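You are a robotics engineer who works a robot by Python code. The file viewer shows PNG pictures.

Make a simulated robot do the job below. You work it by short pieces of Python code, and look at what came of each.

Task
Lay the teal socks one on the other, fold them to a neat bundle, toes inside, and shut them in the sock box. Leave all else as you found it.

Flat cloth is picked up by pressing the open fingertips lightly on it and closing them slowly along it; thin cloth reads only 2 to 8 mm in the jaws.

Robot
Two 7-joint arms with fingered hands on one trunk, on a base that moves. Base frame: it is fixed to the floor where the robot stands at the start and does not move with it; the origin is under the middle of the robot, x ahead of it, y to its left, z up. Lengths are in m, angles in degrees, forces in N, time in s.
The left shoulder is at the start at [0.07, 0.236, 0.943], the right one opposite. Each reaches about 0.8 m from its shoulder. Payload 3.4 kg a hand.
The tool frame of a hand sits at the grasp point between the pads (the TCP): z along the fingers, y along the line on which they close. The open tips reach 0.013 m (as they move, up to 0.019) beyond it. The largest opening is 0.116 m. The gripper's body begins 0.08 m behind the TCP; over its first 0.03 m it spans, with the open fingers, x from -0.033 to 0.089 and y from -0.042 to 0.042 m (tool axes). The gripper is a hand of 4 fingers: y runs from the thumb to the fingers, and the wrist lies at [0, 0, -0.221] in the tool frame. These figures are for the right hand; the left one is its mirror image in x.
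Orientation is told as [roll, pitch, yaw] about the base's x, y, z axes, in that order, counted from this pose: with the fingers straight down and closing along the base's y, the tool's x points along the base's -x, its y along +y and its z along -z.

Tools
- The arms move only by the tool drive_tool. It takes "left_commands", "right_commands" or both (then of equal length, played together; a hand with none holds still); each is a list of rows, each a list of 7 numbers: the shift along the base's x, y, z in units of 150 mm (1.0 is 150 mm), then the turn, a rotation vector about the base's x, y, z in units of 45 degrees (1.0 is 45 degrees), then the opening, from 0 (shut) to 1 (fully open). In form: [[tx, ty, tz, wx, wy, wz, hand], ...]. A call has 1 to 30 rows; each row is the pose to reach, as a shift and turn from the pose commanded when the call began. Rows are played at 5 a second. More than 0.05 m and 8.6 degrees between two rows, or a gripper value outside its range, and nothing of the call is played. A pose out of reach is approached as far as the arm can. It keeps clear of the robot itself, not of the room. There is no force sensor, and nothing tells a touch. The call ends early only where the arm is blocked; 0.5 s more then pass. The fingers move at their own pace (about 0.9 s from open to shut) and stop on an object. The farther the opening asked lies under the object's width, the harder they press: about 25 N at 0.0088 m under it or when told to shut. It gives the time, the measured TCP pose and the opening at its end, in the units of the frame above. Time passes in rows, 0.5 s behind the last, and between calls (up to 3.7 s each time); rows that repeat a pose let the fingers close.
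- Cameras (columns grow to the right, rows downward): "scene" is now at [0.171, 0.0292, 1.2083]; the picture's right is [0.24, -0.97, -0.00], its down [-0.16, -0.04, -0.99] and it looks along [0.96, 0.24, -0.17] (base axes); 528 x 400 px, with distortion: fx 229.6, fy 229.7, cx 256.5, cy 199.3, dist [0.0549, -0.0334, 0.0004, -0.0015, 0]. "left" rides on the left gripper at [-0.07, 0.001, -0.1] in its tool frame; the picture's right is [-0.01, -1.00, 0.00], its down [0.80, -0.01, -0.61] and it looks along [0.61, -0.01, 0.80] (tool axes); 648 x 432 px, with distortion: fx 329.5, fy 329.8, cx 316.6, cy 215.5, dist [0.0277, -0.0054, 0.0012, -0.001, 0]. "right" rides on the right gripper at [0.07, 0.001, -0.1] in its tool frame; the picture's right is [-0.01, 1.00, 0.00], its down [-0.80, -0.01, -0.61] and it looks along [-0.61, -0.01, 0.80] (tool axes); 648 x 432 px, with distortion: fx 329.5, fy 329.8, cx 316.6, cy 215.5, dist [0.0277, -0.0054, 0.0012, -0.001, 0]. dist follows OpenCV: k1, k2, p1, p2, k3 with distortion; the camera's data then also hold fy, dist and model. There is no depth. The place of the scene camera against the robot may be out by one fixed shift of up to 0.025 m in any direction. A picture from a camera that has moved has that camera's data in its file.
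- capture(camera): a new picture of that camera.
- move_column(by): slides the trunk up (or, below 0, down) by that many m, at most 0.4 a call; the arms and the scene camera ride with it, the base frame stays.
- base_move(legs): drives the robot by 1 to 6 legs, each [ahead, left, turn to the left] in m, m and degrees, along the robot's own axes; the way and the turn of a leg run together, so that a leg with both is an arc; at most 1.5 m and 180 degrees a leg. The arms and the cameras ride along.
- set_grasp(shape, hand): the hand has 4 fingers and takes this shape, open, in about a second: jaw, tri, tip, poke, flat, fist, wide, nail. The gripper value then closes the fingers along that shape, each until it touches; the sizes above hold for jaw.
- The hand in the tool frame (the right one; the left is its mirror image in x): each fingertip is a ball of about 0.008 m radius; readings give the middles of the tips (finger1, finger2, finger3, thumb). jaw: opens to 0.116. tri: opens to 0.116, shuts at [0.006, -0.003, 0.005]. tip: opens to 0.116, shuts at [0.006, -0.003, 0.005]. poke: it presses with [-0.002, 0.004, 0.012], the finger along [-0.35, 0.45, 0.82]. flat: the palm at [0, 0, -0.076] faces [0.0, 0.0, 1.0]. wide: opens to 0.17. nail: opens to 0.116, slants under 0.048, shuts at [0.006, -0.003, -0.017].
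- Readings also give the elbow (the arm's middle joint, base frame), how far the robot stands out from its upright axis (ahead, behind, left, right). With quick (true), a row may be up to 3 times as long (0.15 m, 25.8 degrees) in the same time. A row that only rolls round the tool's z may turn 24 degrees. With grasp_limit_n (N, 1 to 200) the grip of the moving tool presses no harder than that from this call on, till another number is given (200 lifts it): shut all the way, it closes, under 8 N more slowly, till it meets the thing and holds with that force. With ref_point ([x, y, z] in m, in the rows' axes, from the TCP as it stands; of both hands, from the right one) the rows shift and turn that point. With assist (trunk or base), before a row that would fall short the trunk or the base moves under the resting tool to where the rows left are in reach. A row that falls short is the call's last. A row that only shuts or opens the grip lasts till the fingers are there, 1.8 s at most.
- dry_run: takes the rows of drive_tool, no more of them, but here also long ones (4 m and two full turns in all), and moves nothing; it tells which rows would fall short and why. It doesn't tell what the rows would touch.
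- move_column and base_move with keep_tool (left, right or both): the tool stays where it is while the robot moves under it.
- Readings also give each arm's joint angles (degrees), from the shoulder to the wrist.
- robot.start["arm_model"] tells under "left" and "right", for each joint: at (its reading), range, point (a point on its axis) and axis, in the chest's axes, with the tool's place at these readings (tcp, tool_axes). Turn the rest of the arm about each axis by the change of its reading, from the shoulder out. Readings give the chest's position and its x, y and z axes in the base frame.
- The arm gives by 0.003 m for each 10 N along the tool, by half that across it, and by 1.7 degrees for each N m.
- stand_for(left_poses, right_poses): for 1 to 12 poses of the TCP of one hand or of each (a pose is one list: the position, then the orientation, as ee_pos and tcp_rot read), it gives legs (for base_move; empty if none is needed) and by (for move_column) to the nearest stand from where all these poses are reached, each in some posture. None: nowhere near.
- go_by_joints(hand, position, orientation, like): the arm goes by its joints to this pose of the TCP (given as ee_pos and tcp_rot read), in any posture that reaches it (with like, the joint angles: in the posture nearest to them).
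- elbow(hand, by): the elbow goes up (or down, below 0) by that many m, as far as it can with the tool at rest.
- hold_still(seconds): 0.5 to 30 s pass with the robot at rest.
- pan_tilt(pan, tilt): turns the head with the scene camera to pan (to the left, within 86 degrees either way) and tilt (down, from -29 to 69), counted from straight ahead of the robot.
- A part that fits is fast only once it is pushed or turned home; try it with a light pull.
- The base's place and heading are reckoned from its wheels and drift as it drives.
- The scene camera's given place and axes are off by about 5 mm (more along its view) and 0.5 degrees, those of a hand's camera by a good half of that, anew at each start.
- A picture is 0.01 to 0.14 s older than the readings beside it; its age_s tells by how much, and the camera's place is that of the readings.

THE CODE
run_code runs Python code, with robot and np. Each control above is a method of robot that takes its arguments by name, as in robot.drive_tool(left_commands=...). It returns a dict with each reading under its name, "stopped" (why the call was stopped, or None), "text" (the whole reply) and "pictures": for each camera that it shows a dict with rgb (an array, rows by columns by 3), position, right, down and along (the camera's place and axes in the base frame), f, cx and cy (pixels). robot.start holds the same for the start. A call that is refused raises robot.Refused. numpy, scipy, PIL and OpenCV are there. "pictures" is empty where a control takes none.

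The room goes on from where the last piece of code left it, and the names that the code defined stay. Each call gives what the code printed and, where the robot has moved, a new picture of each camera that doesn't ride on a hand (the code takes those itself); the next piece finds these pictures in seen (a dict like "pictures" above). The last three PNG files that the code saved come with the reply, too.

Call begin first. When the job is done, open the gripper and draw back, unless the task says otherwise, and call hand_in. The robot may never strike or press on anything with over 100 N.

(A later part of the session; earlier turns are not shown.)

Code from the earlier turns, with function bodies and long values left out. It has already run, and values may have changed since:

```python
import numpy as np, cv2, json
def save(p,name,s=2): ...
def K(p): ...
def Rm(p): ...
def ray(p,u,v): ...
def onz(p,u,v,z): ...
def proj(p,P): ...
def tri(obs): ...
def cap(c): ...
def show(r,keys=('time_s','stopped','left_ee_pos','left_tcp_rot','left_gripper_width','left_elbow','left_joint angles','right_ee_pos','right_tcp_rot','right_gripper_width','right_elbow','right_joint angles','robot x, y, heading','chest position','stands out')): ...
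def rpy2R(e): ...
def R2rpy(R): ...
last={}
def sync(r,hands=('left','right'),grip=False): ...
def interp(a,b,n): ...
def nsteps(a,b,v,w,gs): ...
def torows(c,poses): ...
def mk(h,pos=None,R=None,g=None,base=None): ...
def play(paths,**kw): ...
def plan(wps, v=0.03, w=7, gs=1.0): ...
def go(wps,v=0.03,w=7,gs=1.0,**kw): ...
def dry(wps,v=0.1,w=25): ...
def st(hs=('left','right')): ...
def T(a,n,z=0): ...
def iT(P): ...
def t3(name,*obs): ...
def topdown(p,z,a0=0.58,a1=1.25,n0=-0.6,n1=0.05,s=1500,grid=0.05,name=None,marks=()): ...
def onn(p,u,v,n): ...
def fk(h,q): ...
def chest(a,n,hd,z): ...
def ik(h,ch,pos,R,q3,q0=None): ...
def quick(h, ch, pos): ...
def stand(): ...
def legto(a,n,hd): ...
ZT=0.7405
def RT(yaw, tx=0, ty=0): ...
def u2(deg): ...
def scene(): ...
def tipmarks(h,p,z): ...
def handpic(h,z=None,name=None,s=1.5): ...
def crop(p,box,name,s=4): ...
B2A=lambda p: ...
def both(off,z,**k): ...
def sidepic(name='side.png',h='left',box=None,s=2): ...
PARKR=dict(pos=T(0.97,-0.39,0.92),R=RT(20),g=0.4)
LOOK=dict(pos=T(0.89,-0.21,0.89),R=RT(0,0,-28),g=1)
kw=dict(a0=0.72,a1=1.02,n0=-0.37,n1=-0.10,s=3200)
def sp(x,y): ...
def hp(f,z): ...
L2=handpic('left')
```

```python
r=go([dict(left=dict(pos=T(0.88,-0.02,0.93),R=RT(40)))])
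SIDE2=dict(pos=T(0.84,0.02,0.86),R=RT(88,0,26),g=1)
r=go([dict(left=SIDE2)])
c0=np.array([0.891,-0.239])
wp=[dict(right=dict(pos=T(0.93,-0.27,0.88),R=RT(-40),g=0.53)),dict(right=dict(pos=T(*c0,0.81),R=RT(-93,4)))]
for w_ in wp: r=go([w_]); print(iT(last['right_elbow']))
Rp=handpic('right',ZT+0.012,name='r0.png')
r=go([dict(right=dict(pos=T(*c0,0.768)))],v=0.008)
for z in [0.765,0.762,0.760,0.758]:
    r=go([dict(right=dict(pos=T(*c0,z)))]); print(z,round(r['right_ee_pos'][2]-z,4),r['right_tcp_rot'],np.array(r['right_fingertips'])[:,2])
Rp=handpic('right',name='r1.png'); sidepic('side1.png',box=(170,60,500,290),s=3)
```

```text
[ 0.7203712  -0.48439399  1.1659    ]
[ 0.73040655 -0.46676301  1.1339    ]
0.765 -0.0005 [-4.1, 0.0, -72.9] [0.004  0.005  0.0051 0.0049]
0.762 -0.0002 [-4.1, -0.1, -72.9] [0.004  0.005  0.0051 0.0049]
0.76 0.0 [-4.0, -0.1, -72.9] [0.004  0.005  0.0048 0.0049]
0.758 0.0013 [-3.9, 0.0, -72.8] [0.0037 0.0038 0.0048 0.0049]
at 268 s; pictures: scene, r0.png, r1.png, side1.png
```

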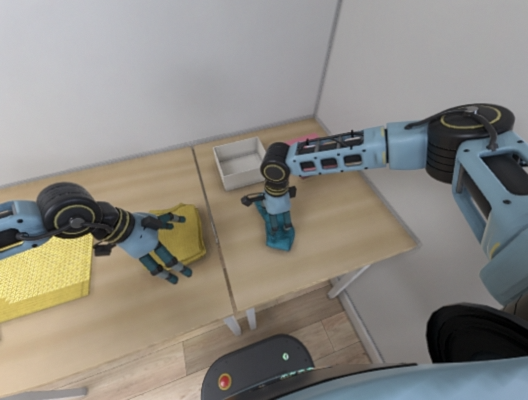

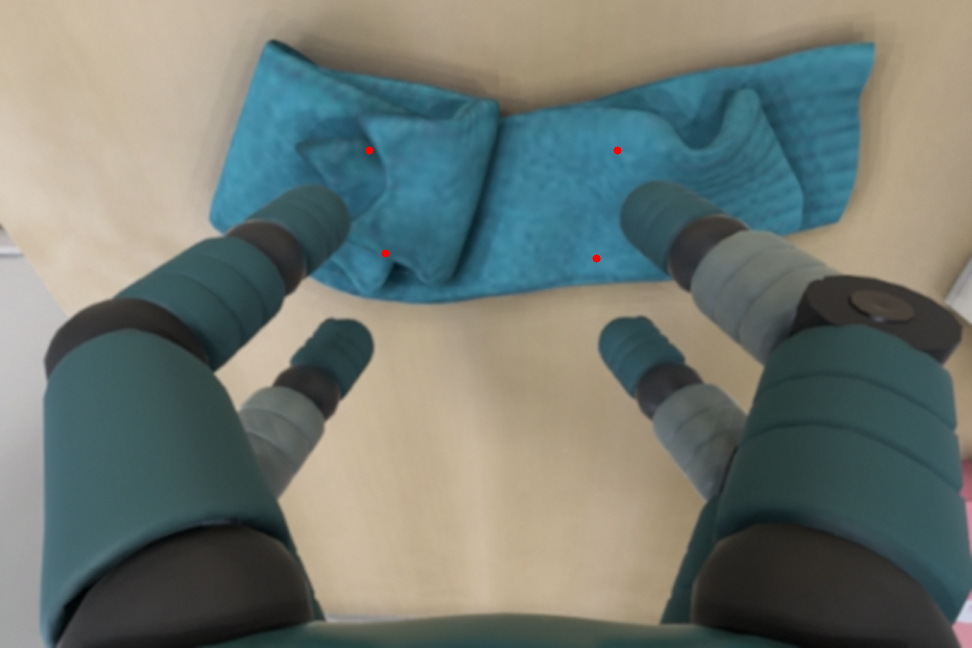

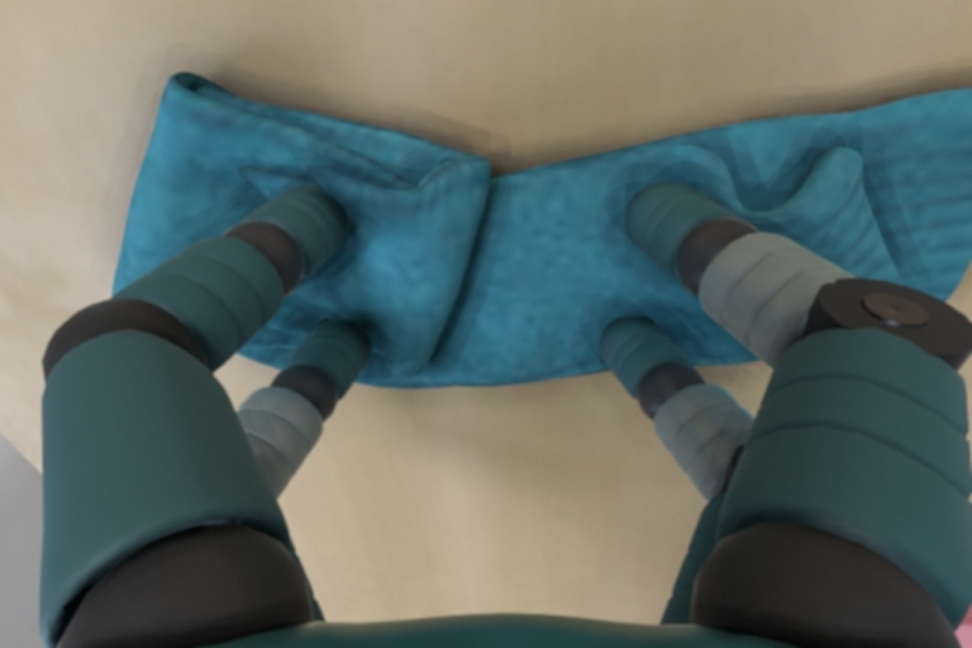

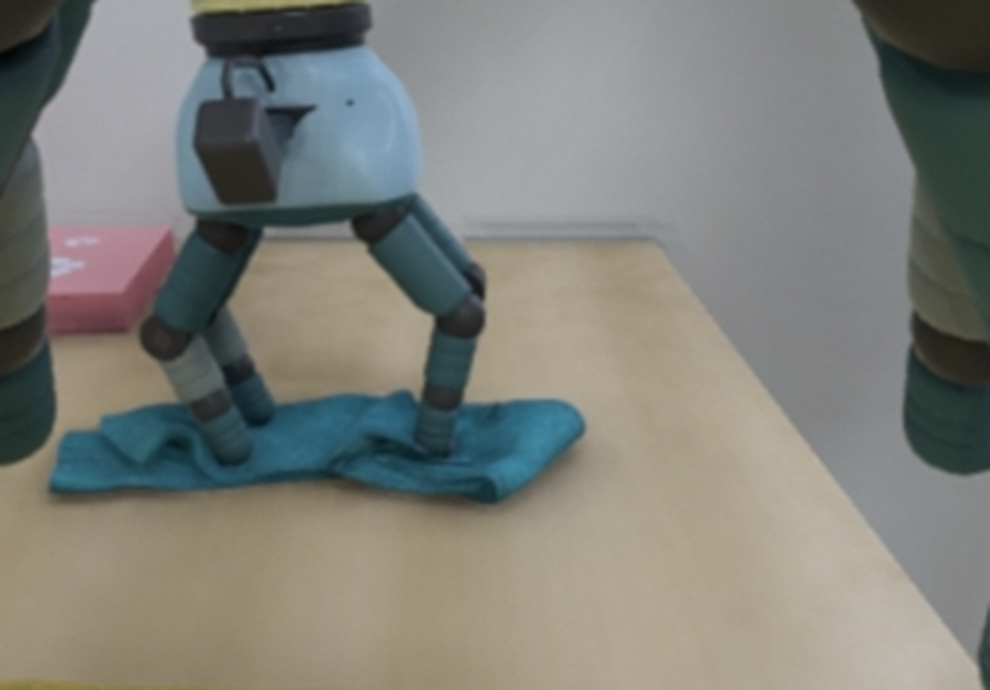

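```python
r=go([dict(right=dict(pos=T(*c0,0.7575),R=RT(-93,3)))])
c1=np.array([0.865,-0.235])
def rotpath(t0,t1,N):
    return [dict(right=dict(pos=T(*(c0+(c1-c0)*t),0.7575),R=RT(-93+168*t,3))) for t in np.linspace(t0,t1,N+1)[1:]]
r=go(rotpath(0,0.5,21)); st(['right']); print(iT(last['right_elbow']))
Rp=handpic('right',name='r1.png'); sidepic('side1.png',box=(170,60,500,290),s=3)
```

```text
right pos [0.9056 0.0799 0.759 ] cmd [0.9061 0.0776 0.7575] rot [-3.1, -0.2, 10.6] w 0.0616 elb [0.8472, -0.1723, 1.1209] q [83.1, 38.0, -114.4, 98.6, 78.1, -65.6, -15.9]
[ 0.73717752 -0.4516685   1.1209    ]
at 274 s; pictures: scene, r1.png, side1.png
```

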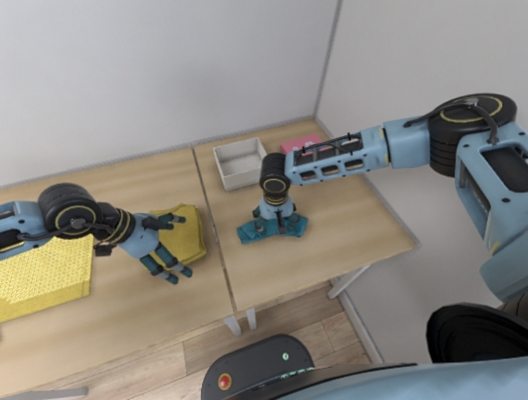

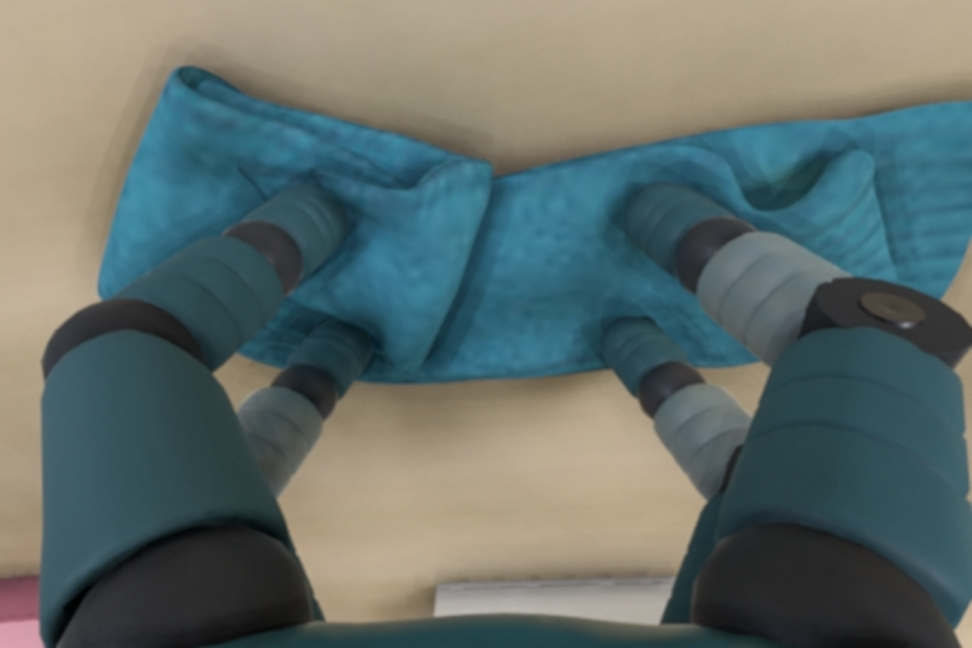

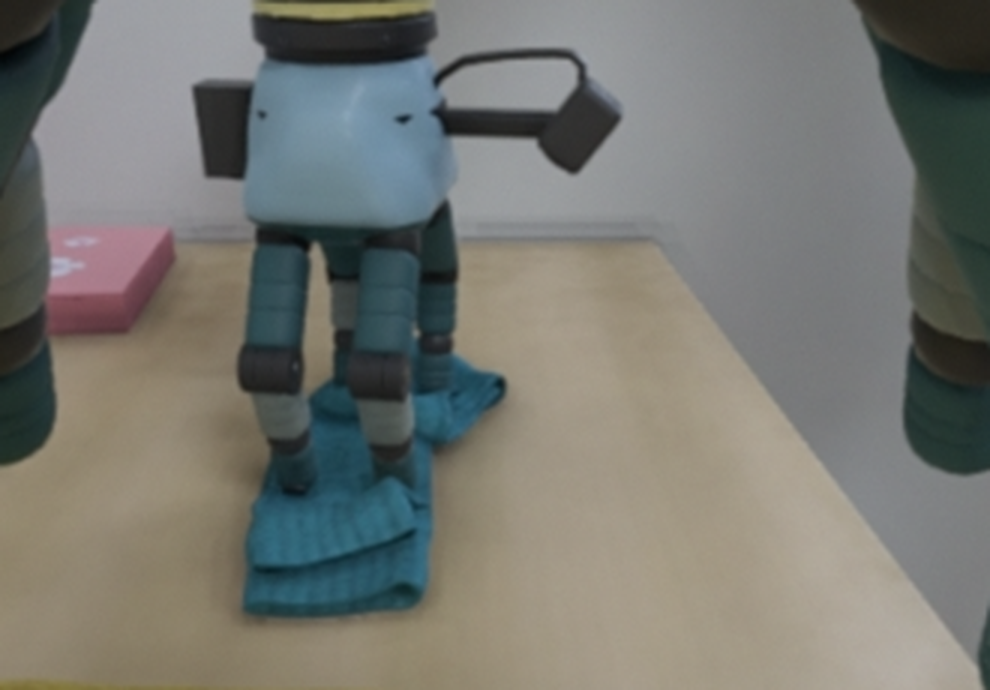

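```python
r=go(rotpath(0.5,1,21)); st(['right']); print(iT(last['right_elbow']))
r=go([dict(right=dict(pos=T(0.815,-0.22,0.7575)))],v=0.006)
Rp=handpic('right',name='r1.png'); topdown(Rp,ZT+0.003,a0=0.64,a1=0.95,n0=-0.35,n1=-0.1,s=3000,name='tdR.png'); sidepic('side1.png',box=(170,60,560,290),s=2.6)
```

```text
right pos [0.894  0.0756 0.7577] cmd [0.8932 0.075  0.7575] rot [-3.3, 0.0, 94.4] w 0.0618 elb [0.8477, -0.1843, 1.1417] q [88.8, 39.9, -121.7, 105.9, 75.0, -58.9, -93.1]
[ 0.73354312 -0.46311583  1.1417    ]
at 282 s; pictures: scene, r1.png, tdR.png, side1.png
```

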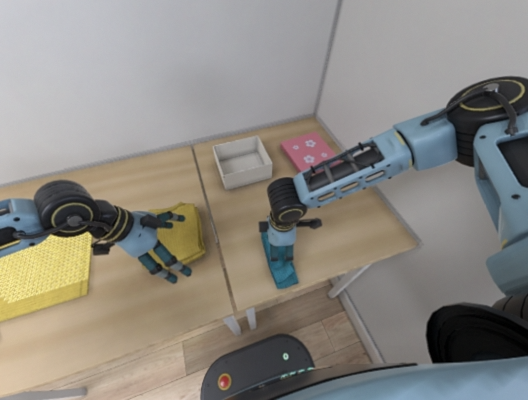

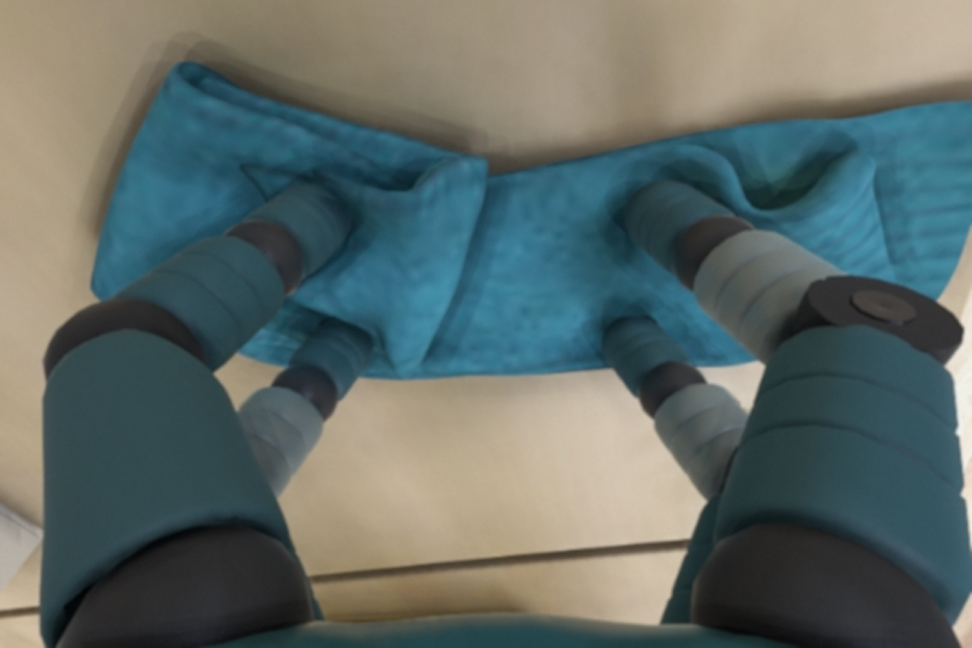

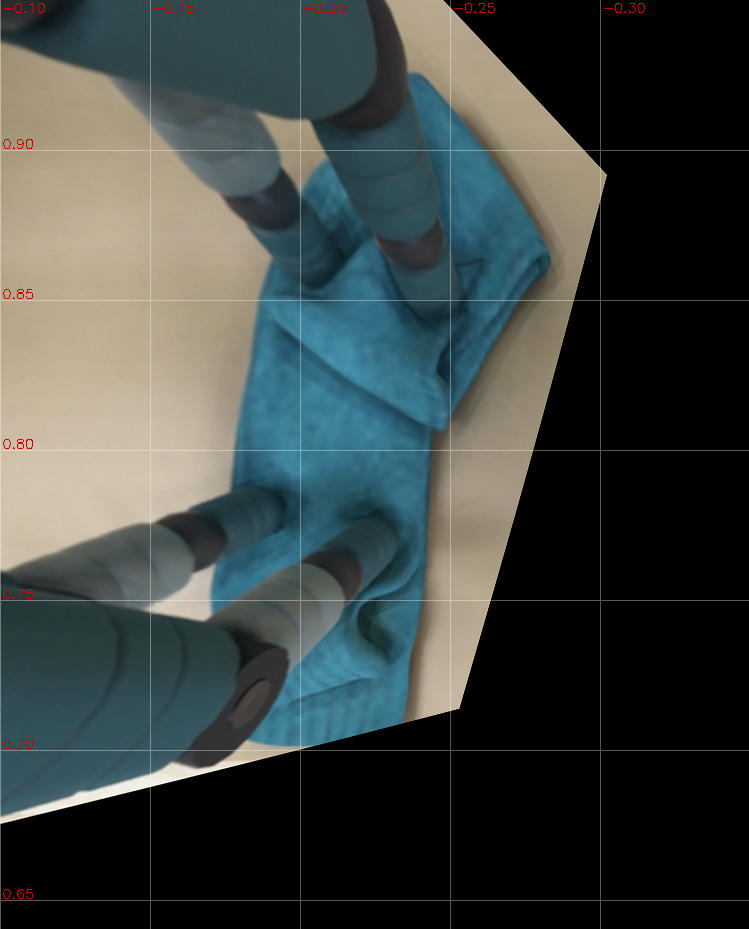

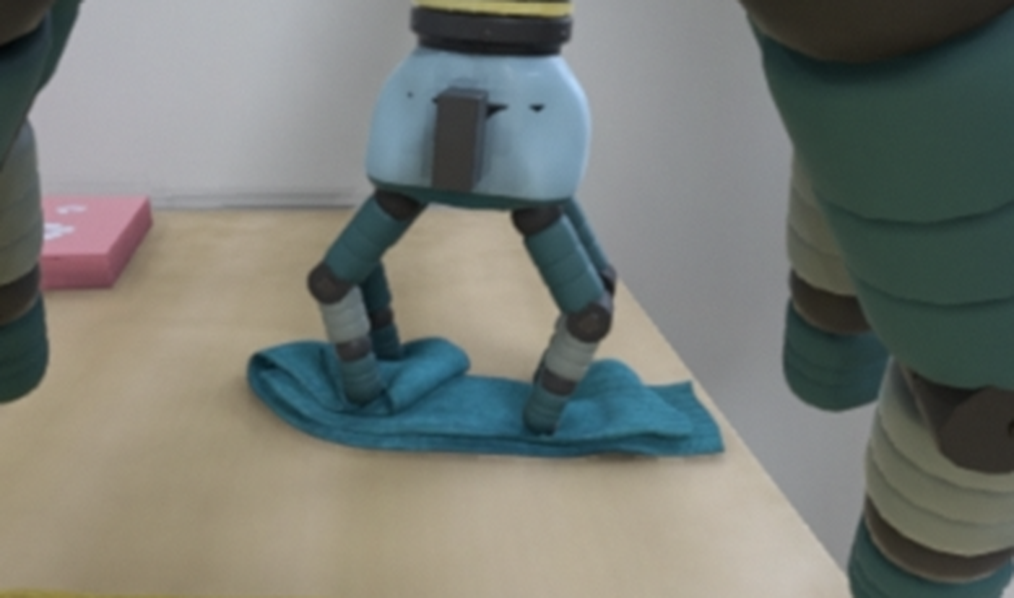

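```python
r=go([dict(right=dict(pos=T(0.764,-0.215,0.7575)))],v=0.005); st(['right']); print(iT(last['right_elbow']))
r=go([dict(right=dict(pos=T(0.764,-0.215,0.82)))],v=0.008); print(iT(last['right_elbow']))
Rp=handpic('right',name='r1.png'); topdown(Rp,ZT+0.003,a0=0.62,a1=0.92,n0=-0.35,n1=-0.1,s=3000,name='tdR.png'); R8=Rp
SIDE3=dict(pos=T(0.76,-0.02,0.84),R=RT(88,0,30),g=1)
print(dry([dict(left=SIDE3)])); r=go([dict(left=SIDE3)]); st()
L6=sidepic('side1.png',box=(170,60,520,300),s=3)
```

```text
right pos [0.7927 0.0608 0.7593] cmd [0.7915 0.0593 0.7575] rot [-3.2, 0.0, 94.9] w 0.0609 elb [0.845, -0.1949, 1.1342] q [88.5, 42.5, -125.8, 126.0, 61.7, -62.6, -73.0]
[ 0.72738054 -0.47215311  1.1342    ]
[ 0.71374015 -0.48857839  1.1651    ]
every row is in reach
left fingertips at the last pose, as now bent (base frame): [[0.654, 0.234, 0.826], [0.665, 0.203, 0.845], [0.79, 0.244, 0.845], [0.78, 0.275, 0.827]]
left pos [0.7203 0.241  0.841 ] cmd [0.721  0.2411 0.84  ] rot [0.1, 29.8, 108.3] w 0.116 elb [0.5313, 0.5821, 1.1434] q [88.1, 51.9, -115.7, 130.6, -102.3, 41.3, 76.5]
right pos [0.7922 0.0601 0.8188] cmd [0.7915 0.0593 0.82  ] rot [-2.9, 0.0, 94.8] w 0.0613 elb [0.8375, -0.212, 1.1651] q [95.8, 46.3, -122.3, 132.3, 70.1, -67.4, -75.3]
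at 289 s; pictures: scene, r1.png, tdR.png, side1.png
```

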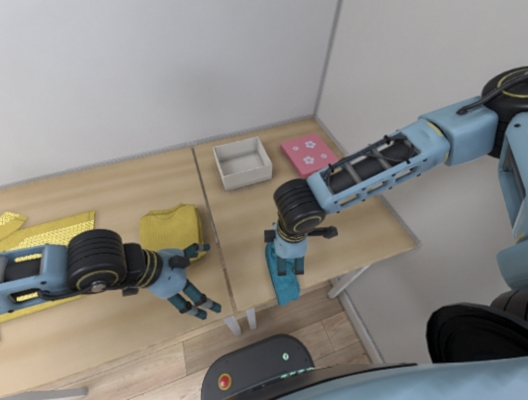

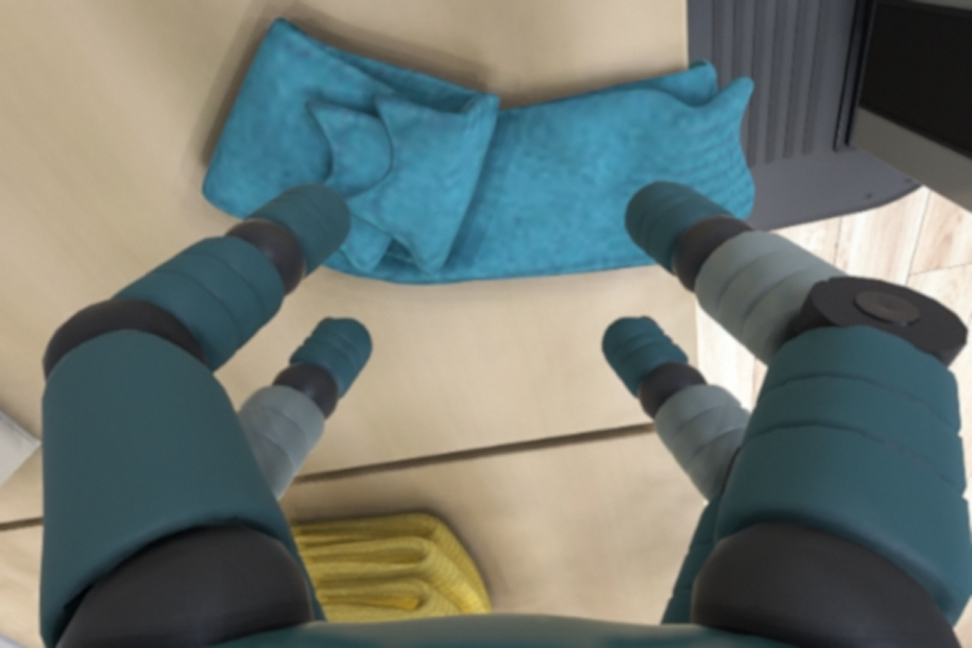

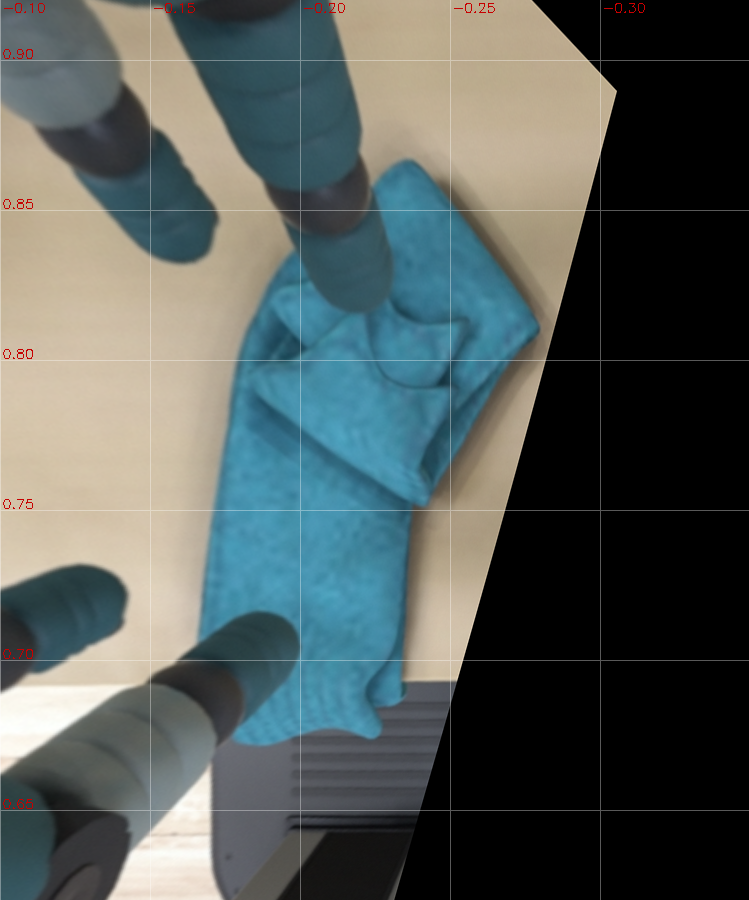

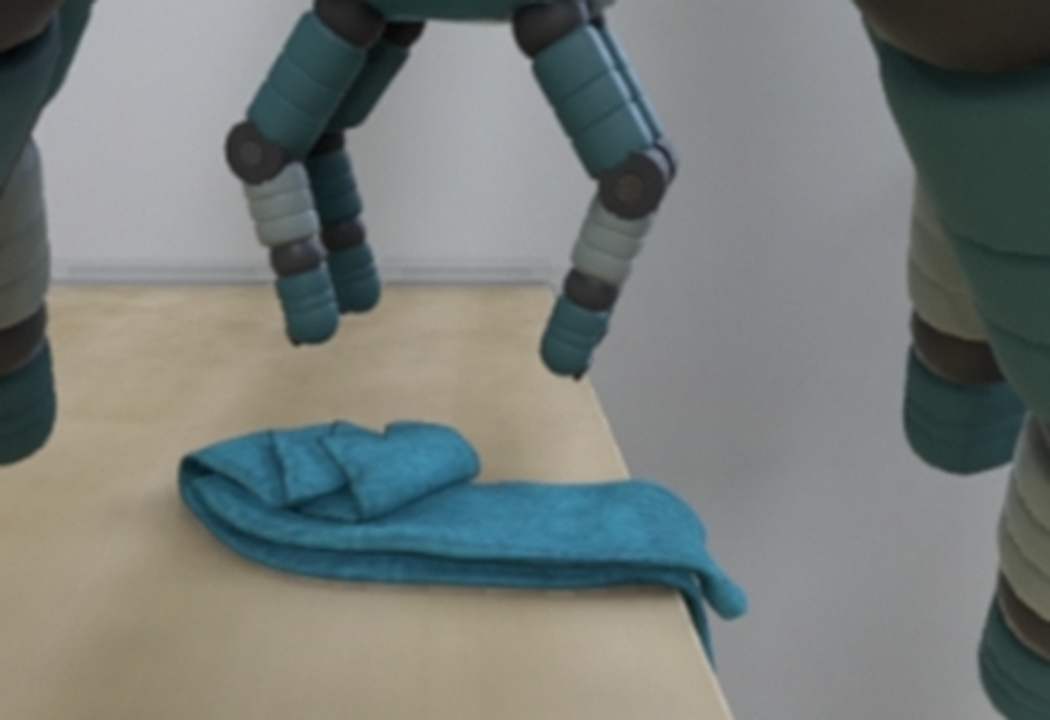

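```python
r=robot.move_column(by=0.07,keep_tool='both'); last.update({k:v for k,v in r.items() if k!='pictures'}); print(r['stopped']); sync(r); st()
SIDE4=dict(pos=T(0.665,-0.035,0.785),R=RT(92,0,33),g=1)
wp=[dict(left=dict(pos=T(0.68,-0.03,0.83))),dict(left=SIDE4)]
print(dry(wp))
```

```text
None
left pos [0.721  0.2408 0.8377] cmd [0.721  0.2408 0.8377] rot [-0.1, 30.0, 108.0] w 0.116 elb [0.5432, 0.5694, 1.1792] q [78.6, 47.4, -119.4, 121.7, -111.7, 33.9, 76.4]
right pos [0.7922 0.0602 0.8183] cmd [0.7922 0.0602 0.8183] rot [-2.9, 0.0, 94.9] w 0.0613 elb [0.844, -0.1907, 1.2004] q [86.0, 41.4, -126.4, 123.6, 59.9, -61.1, -72.8]
every row is in reach
left fingertips at the last pose, as now bent (base frame): [[0.571, 0.181, 0.772], [0.583, 0.152, 0.793], [0.706, 0.201, 0.793], [0.694, 0.23, 0.773]]
at 291 s; pictures: scene
```

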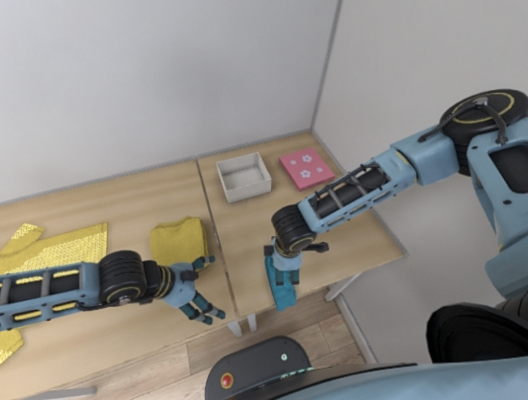

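```python
r=go(wp,v=0.02); st(['left'])
L7=sidepic('side1.png',box=(130,100,450,340),s=3)
```

```text
left pos [0.6371 0.1929 0.7864] cmd [0.6369 0.1946 0.785 ] rot [0.0, 32.9, 112.0] w 0.116 elb [0.507, 0.5619, 1.114] q [56.5, 48.6, -117.4, 126.7, -150.7, 34.9, 102.1]
at 294 s; pictures: scene, side1.png
```

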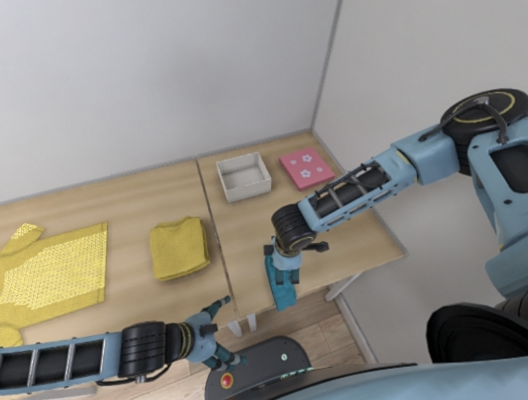

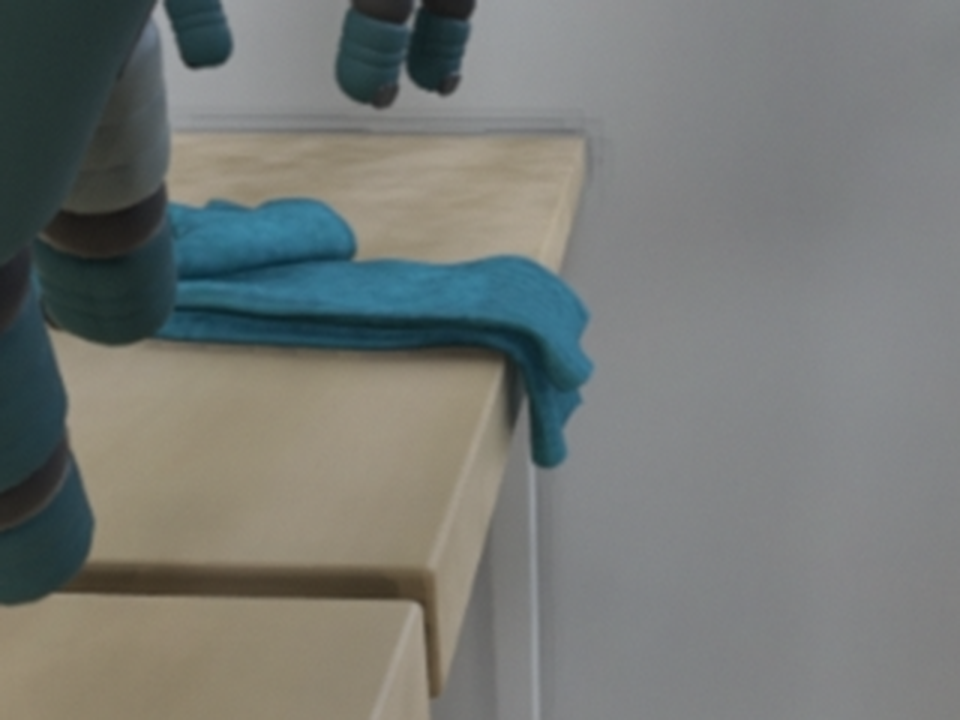

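```python
def sp7(x,y): return (647-(130+x/3),431-(100+y/3))
e1=iT(onz(L7,*sp7(505,358),ZT)); e2=iT(onz(L7,*sp7(430,572),ZT)); e3=iT(onz(L7,*sp7(582,136),ZT)); print(e1,e2,e3)
print('under',onn(L7,*sp7(437,695),e2[1]))
print('sock near edge', iT(onz(L7,*sp7(470,345),ZT+0.002)))
print('A end near',onn(L7,*sp7(548,466),-0.172),'A end far',onn(L7,*sp7(580,402),-0.228))
print('B end near',onn(L7,*sp7(575,388),-0.174),'B far',onn(L7,*sp7(588,315),-0.224))
print('edge from right cam',iT(onz(R8,690/1.5,40/1.5,ZT)),iT(onz(R8,698/1.5,340/1.5,ZT)))
for tl in (55,62):
  print(dry([dict(right=dict(pos=T(0.70,-0.20,0.80),R=RT(85,20))),dict(right=dict(pos=T(0.64,-0.20,0.77),R=RT(88,45))),dict(right=dict(pos=T(0.64,-0.20,0.71),R=RT(88,tl))),dict(right=dict(pos=T(0.71,-0.20,0.71)))]))
```

```text
[ 0.69577916 -0.16907453  0.7405    ] [ 0.69448303 -0.06536926  0.7405    ] [ 0.70162964 -0.60517159  0.7405    ]
under [ 0.69448339 -0.06536926  0.7155376 ]
sock near edge [ 0.70578918 -0.17317857  0.7425    ]
A end near [ 0.68489699 -0.172       0.70738975] A end far [ 0.67940142 -0.228       0.70342708]
B end near [ 0.67740206 -0.174       0.73033526] B far [ 0.67658652 -0.224       0.73534286]
edge from right cam [ 0.69136278 -0.2408271   0.7405    ] [ 0.69012816 -0.11949465  0.7405    ]
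every row is in reach
right fingertips at the last pose, as now bent (base frame): [[0.724, 0.031, 0.675], [0.712, 0.067, 0.675], [0.754, 0.081, 0.739], [0.766, 0.045, 0.738]]
every row is in reach
right fingertips at the last pose, as now bent (base frame): [[0.728, 0.033, 0.673], [0.716, 0.069, 0.673], [0.751, 0.08, 0.742], [0.762, 0.044, 0.741]]
at 294 s; pictures: scene
```

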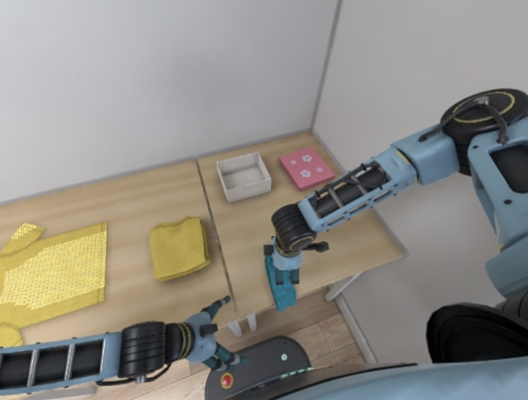

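```python
def low(a,z,th,g,n=-0.200,yaw=87):
    R=RT(yaw,th); return dict(right=dict(pos=T(a,n,z)-R@np.array([0,0.008+0.058*g,0.005]),R=R,g=g))
wp=[dict(right=dict(pos=T(0.70,-0.205,0.815),R=RT(85,20),g=0.6)),dict(right=dict(pos=T(0.645,-0.20,0.785),R=RT(87,50))),low(0.645,0.69,72,0.65)]
print(dry(wp+[low(0.705,0.69,72,0.65),low(0.675,0.735,68,0.3)]))
for w_ in wp:
    r=go([w_],v=0.015,w=5); print(iT(last['right_elbow'])); st(['right'])
    if r['stopped']: break
L7=sidepic('side1.png',box=(130,100,510,360),s=2.6); Rp=handpic('right')
```

```text
every row is in reach
right fingertips at the last pose, as now bent (base frame): [[0.703, 0.023, 0.722], [0.692, 0.06, 0.722], [0.72, 0.068, 0.795], [0.73, 0.032, 0.794]]
[ 0.71359331 -0.46500662  1.1452    ]
right pos [0.7272 0.0468 0.815 ] cmd [0.7279 0.0468 0.815 ] rot [-19.8, 0.0, 104.8] w 0.0687 elb [0.8296, -0.1929, 1.1452] q [70.6, 40.2, -129.2, 138.2, 21.2, -81.3, -58.2]
[ 0.61525414 -0.4448575   1.0195    ]
right pos [0.6738 0.0336 0.7855] cmd [0.6745 0.0327 0.785 ] rot [-50.0, -0.2, 107.3] w 0.0688 elb [0.7303, -0.2076, 1.0195] q [31.3, 35.0, -129.2, 122.9, -36.6, -105.5, -58.4]
[ 0.54173597 -0.41820549  0.9819    ]
right pos [0.6821 0.0351 0.7357] cmd [0.6835 0.0354 0.735 ] rot [-71.8, 0.1, 107.3] w 0.0746 elb [0.6521, -0.2077, 0.9819] q [10.2, 29.6, -114.9, 90.6, -63.8, -101.5, -52.5]
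at 299 s; pictures: scene, side1.png, right.png
```

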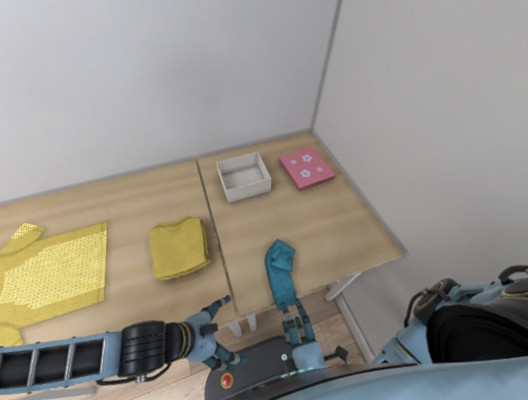

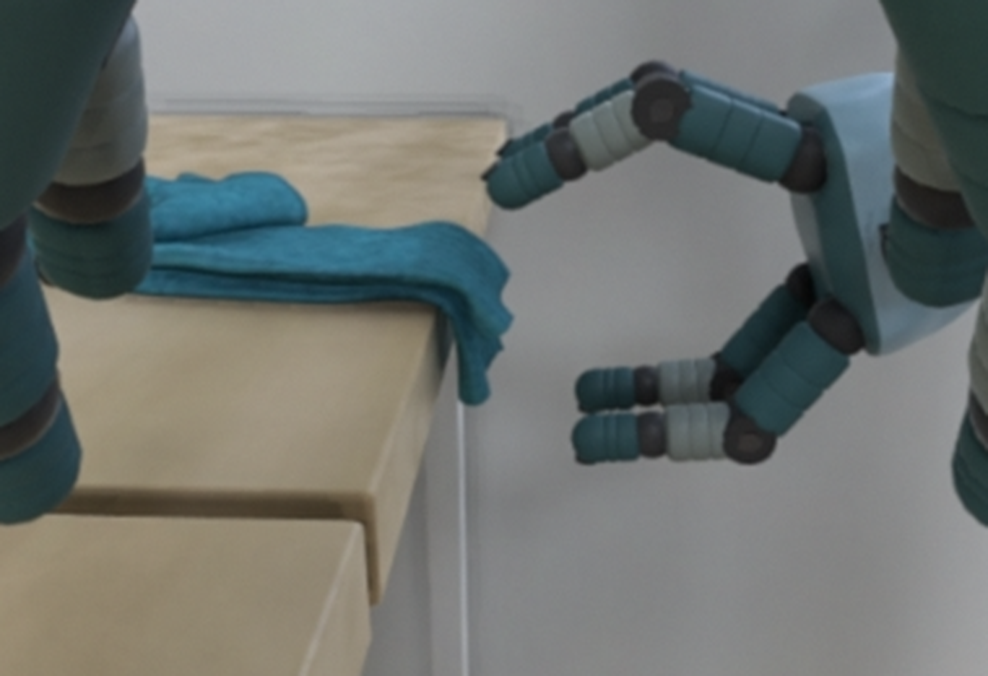

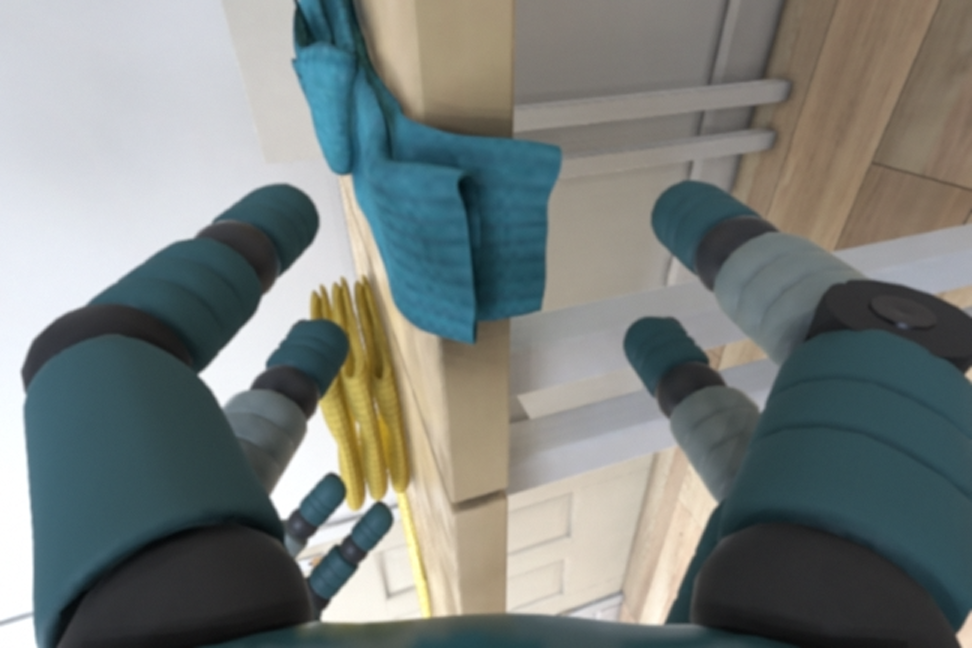

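```python
BX=(130,100,450,340)
r=go([low(0.704,0.689,73,0.65)],v=0.008); sidepic('side0.png',box=BX,s=2.6)
r=go([low(0.704,0.697,73,0.65),low(0.691,0.702,73,0.65),low(0.682,0.709,73,0.65)],v=0.003); sidepic('side1.png',box=BX,s=2.6); st(['right'])
r=go([low(0.677,0.720,72,0.6),low(0.675,0.732,70,0.5)],v=0.003); sidepic('side2.png',box=BX,s=2.6); st(['right'])
```

```text
right pos [0.7168 0.0482 0.7545] cmd [0.7175 0.0478 0.7542] rot [-72.7, -0.1, 107.3] w 0.0746 elb [0.6686, -0.2139, 0.9923] q [13.7, 32.6, -112.5, 96.3, -63.4, -99.0, -55.9]
right pos [0.709  0.044  0.7701] cmd [0.7103 0.0453 0.7685] rot [-70.1, -0.1, 107.3] w 0.0563 elb [0.674, -0.2252, 0.9938] q [13.9, 35.2, -112.7, 102.7, -62.6, -99.4, -59.1]
at 306 s; pictures: scene, side0.png, side1.png, side2.png
```

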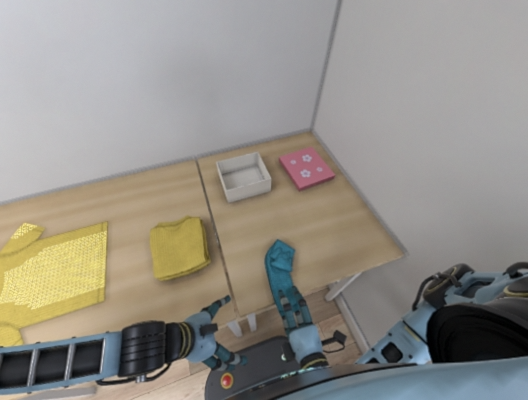

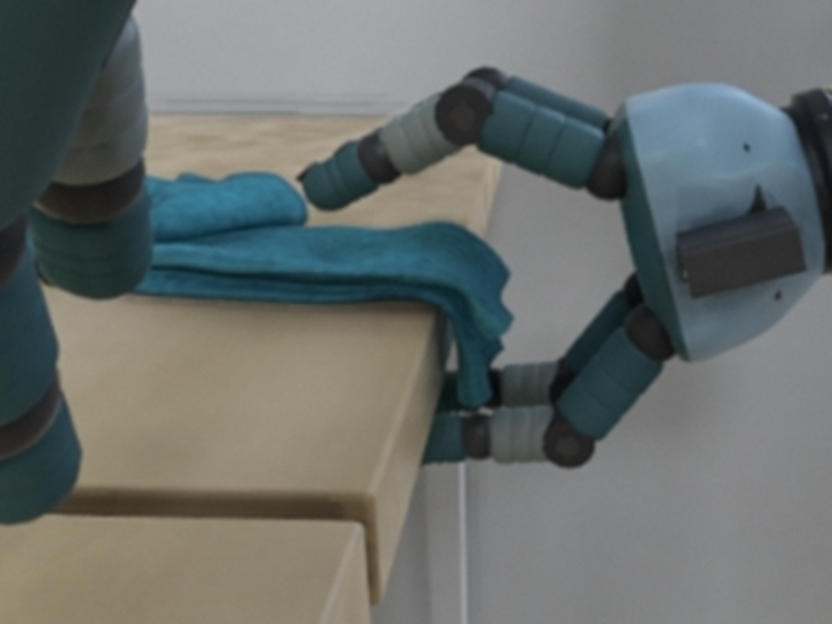

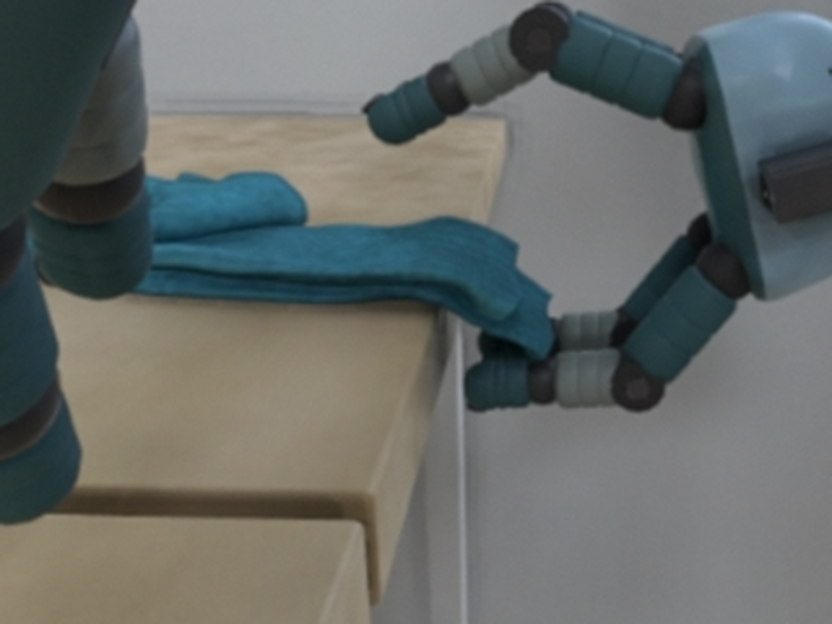

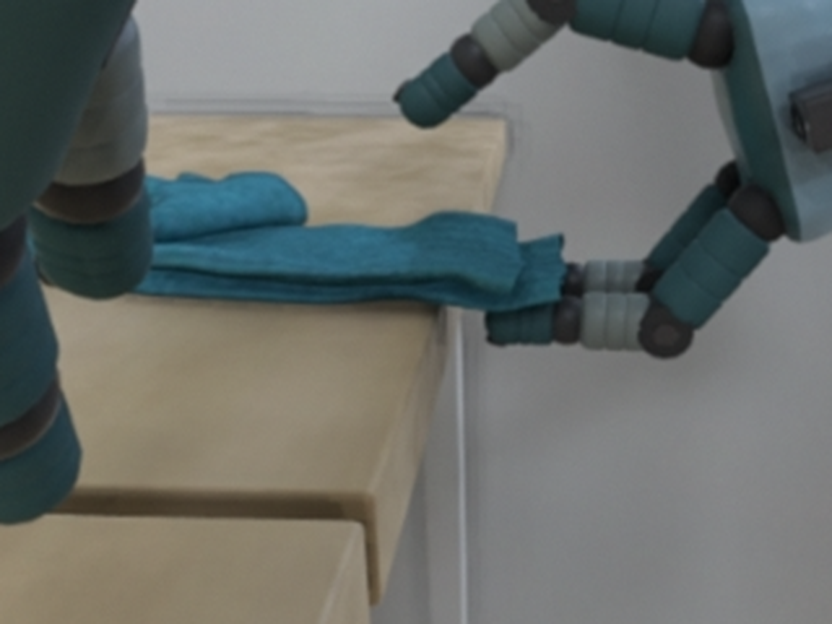

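```python
r=go([low(0.678,0.745,70,0.45),low(0.682,0.754,70,0.42)],v=0.003); sidepic('side0.png',box=BX,s=2.6)
r=go([low(0.694,0.755,70,0.42)],v=0.004); sidepic('side1.png',box=BX,s=2.6); st(['right']); Rp=handpic('right')
```

```text
right pos [0.7253 0.0513 0.7865] cmd [0.7266 0.0513 0.7871] rot [-70.1, 0.0, 107.3] w 0.0481 elb [0.6858, -0.2281, 1.0057] q [17.0, 37.1, -112.7, 107.7, -61.0, -99.3, -61.9]
at 309 s; pictures: scene, side0.png, side1.png, right.png
```

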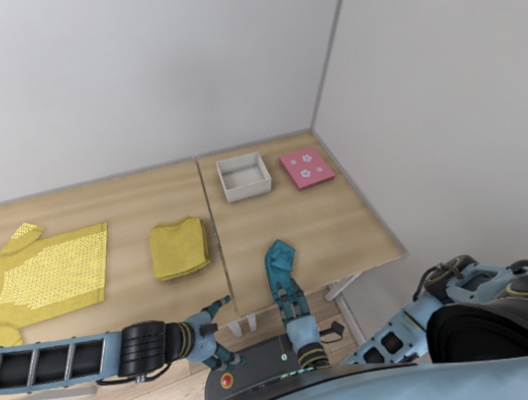

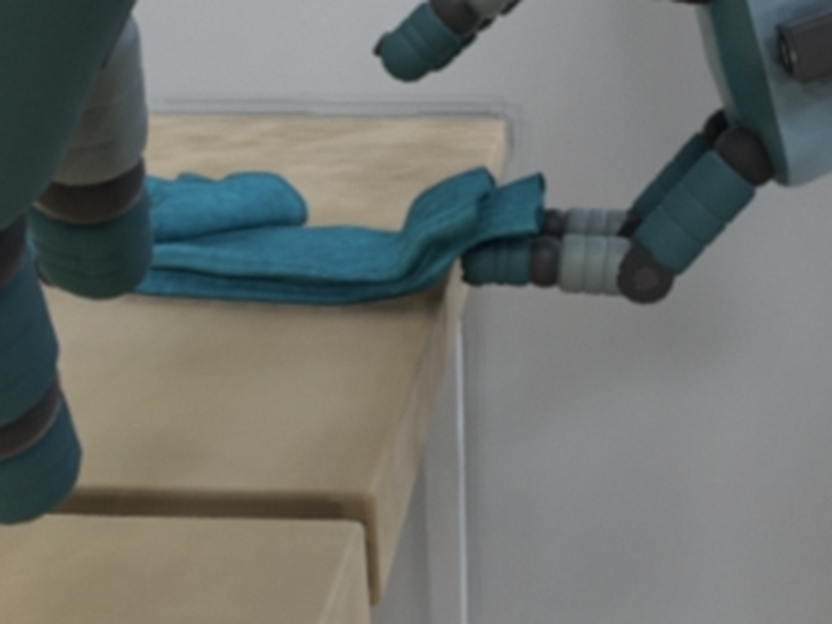

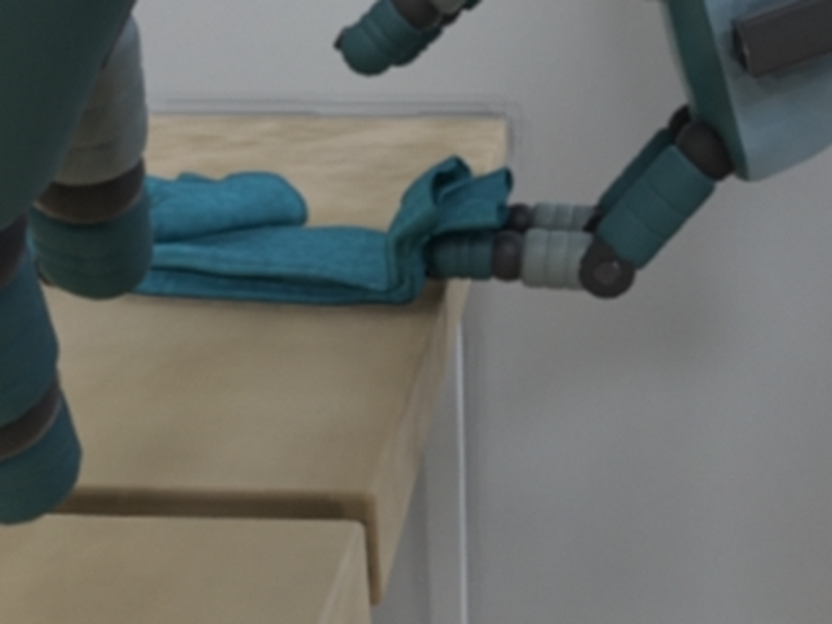

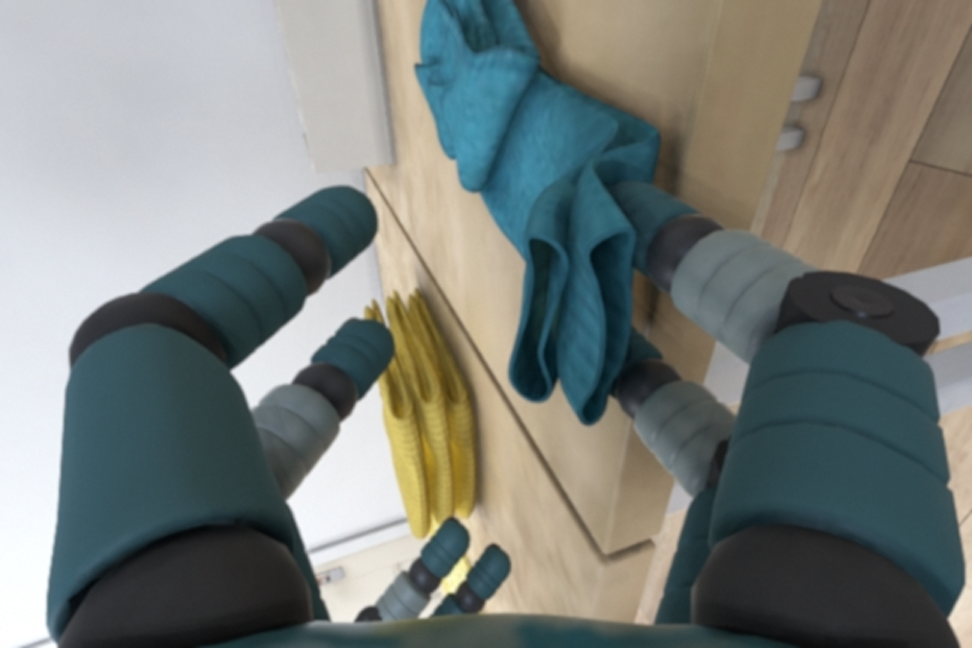

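```python
r=go([low(0.694,0.757,52,0.35)],v=0.004,w=3); sidepic('side0.png',box=BX,s=2.6)
r=go([low(0.694,0.757,52,g) for g in np.linspace(0.32,0.04,9)]+[dict(right=dict(g=0),n=3)]); sidepic('side1.png',box=BX,s=2.6); st(['right']); Rp=handpic('right'); print(last['right_fingertips'])
```

```text
right pos [0.723  0.0507 0.7685] cmd [0.7229 0.0501 0.7682] rot [-51.9, 0.1, 107.1] w 0.0159 elb [0.6973, -0.2455, 1.0211] q [19.0, 42.2, -107.8, 118.2, -42.9, -90.4, -68.3]
[[0.0192, 0.0044, 0.0], [-0.0198, 0.009, 0.0017], [-0.0192, -0.0078, 0.0004], [0.018, -0.0108, 0.0029]]
at 313 s; pictures: scene, side0.png, side1.png, right.png
```

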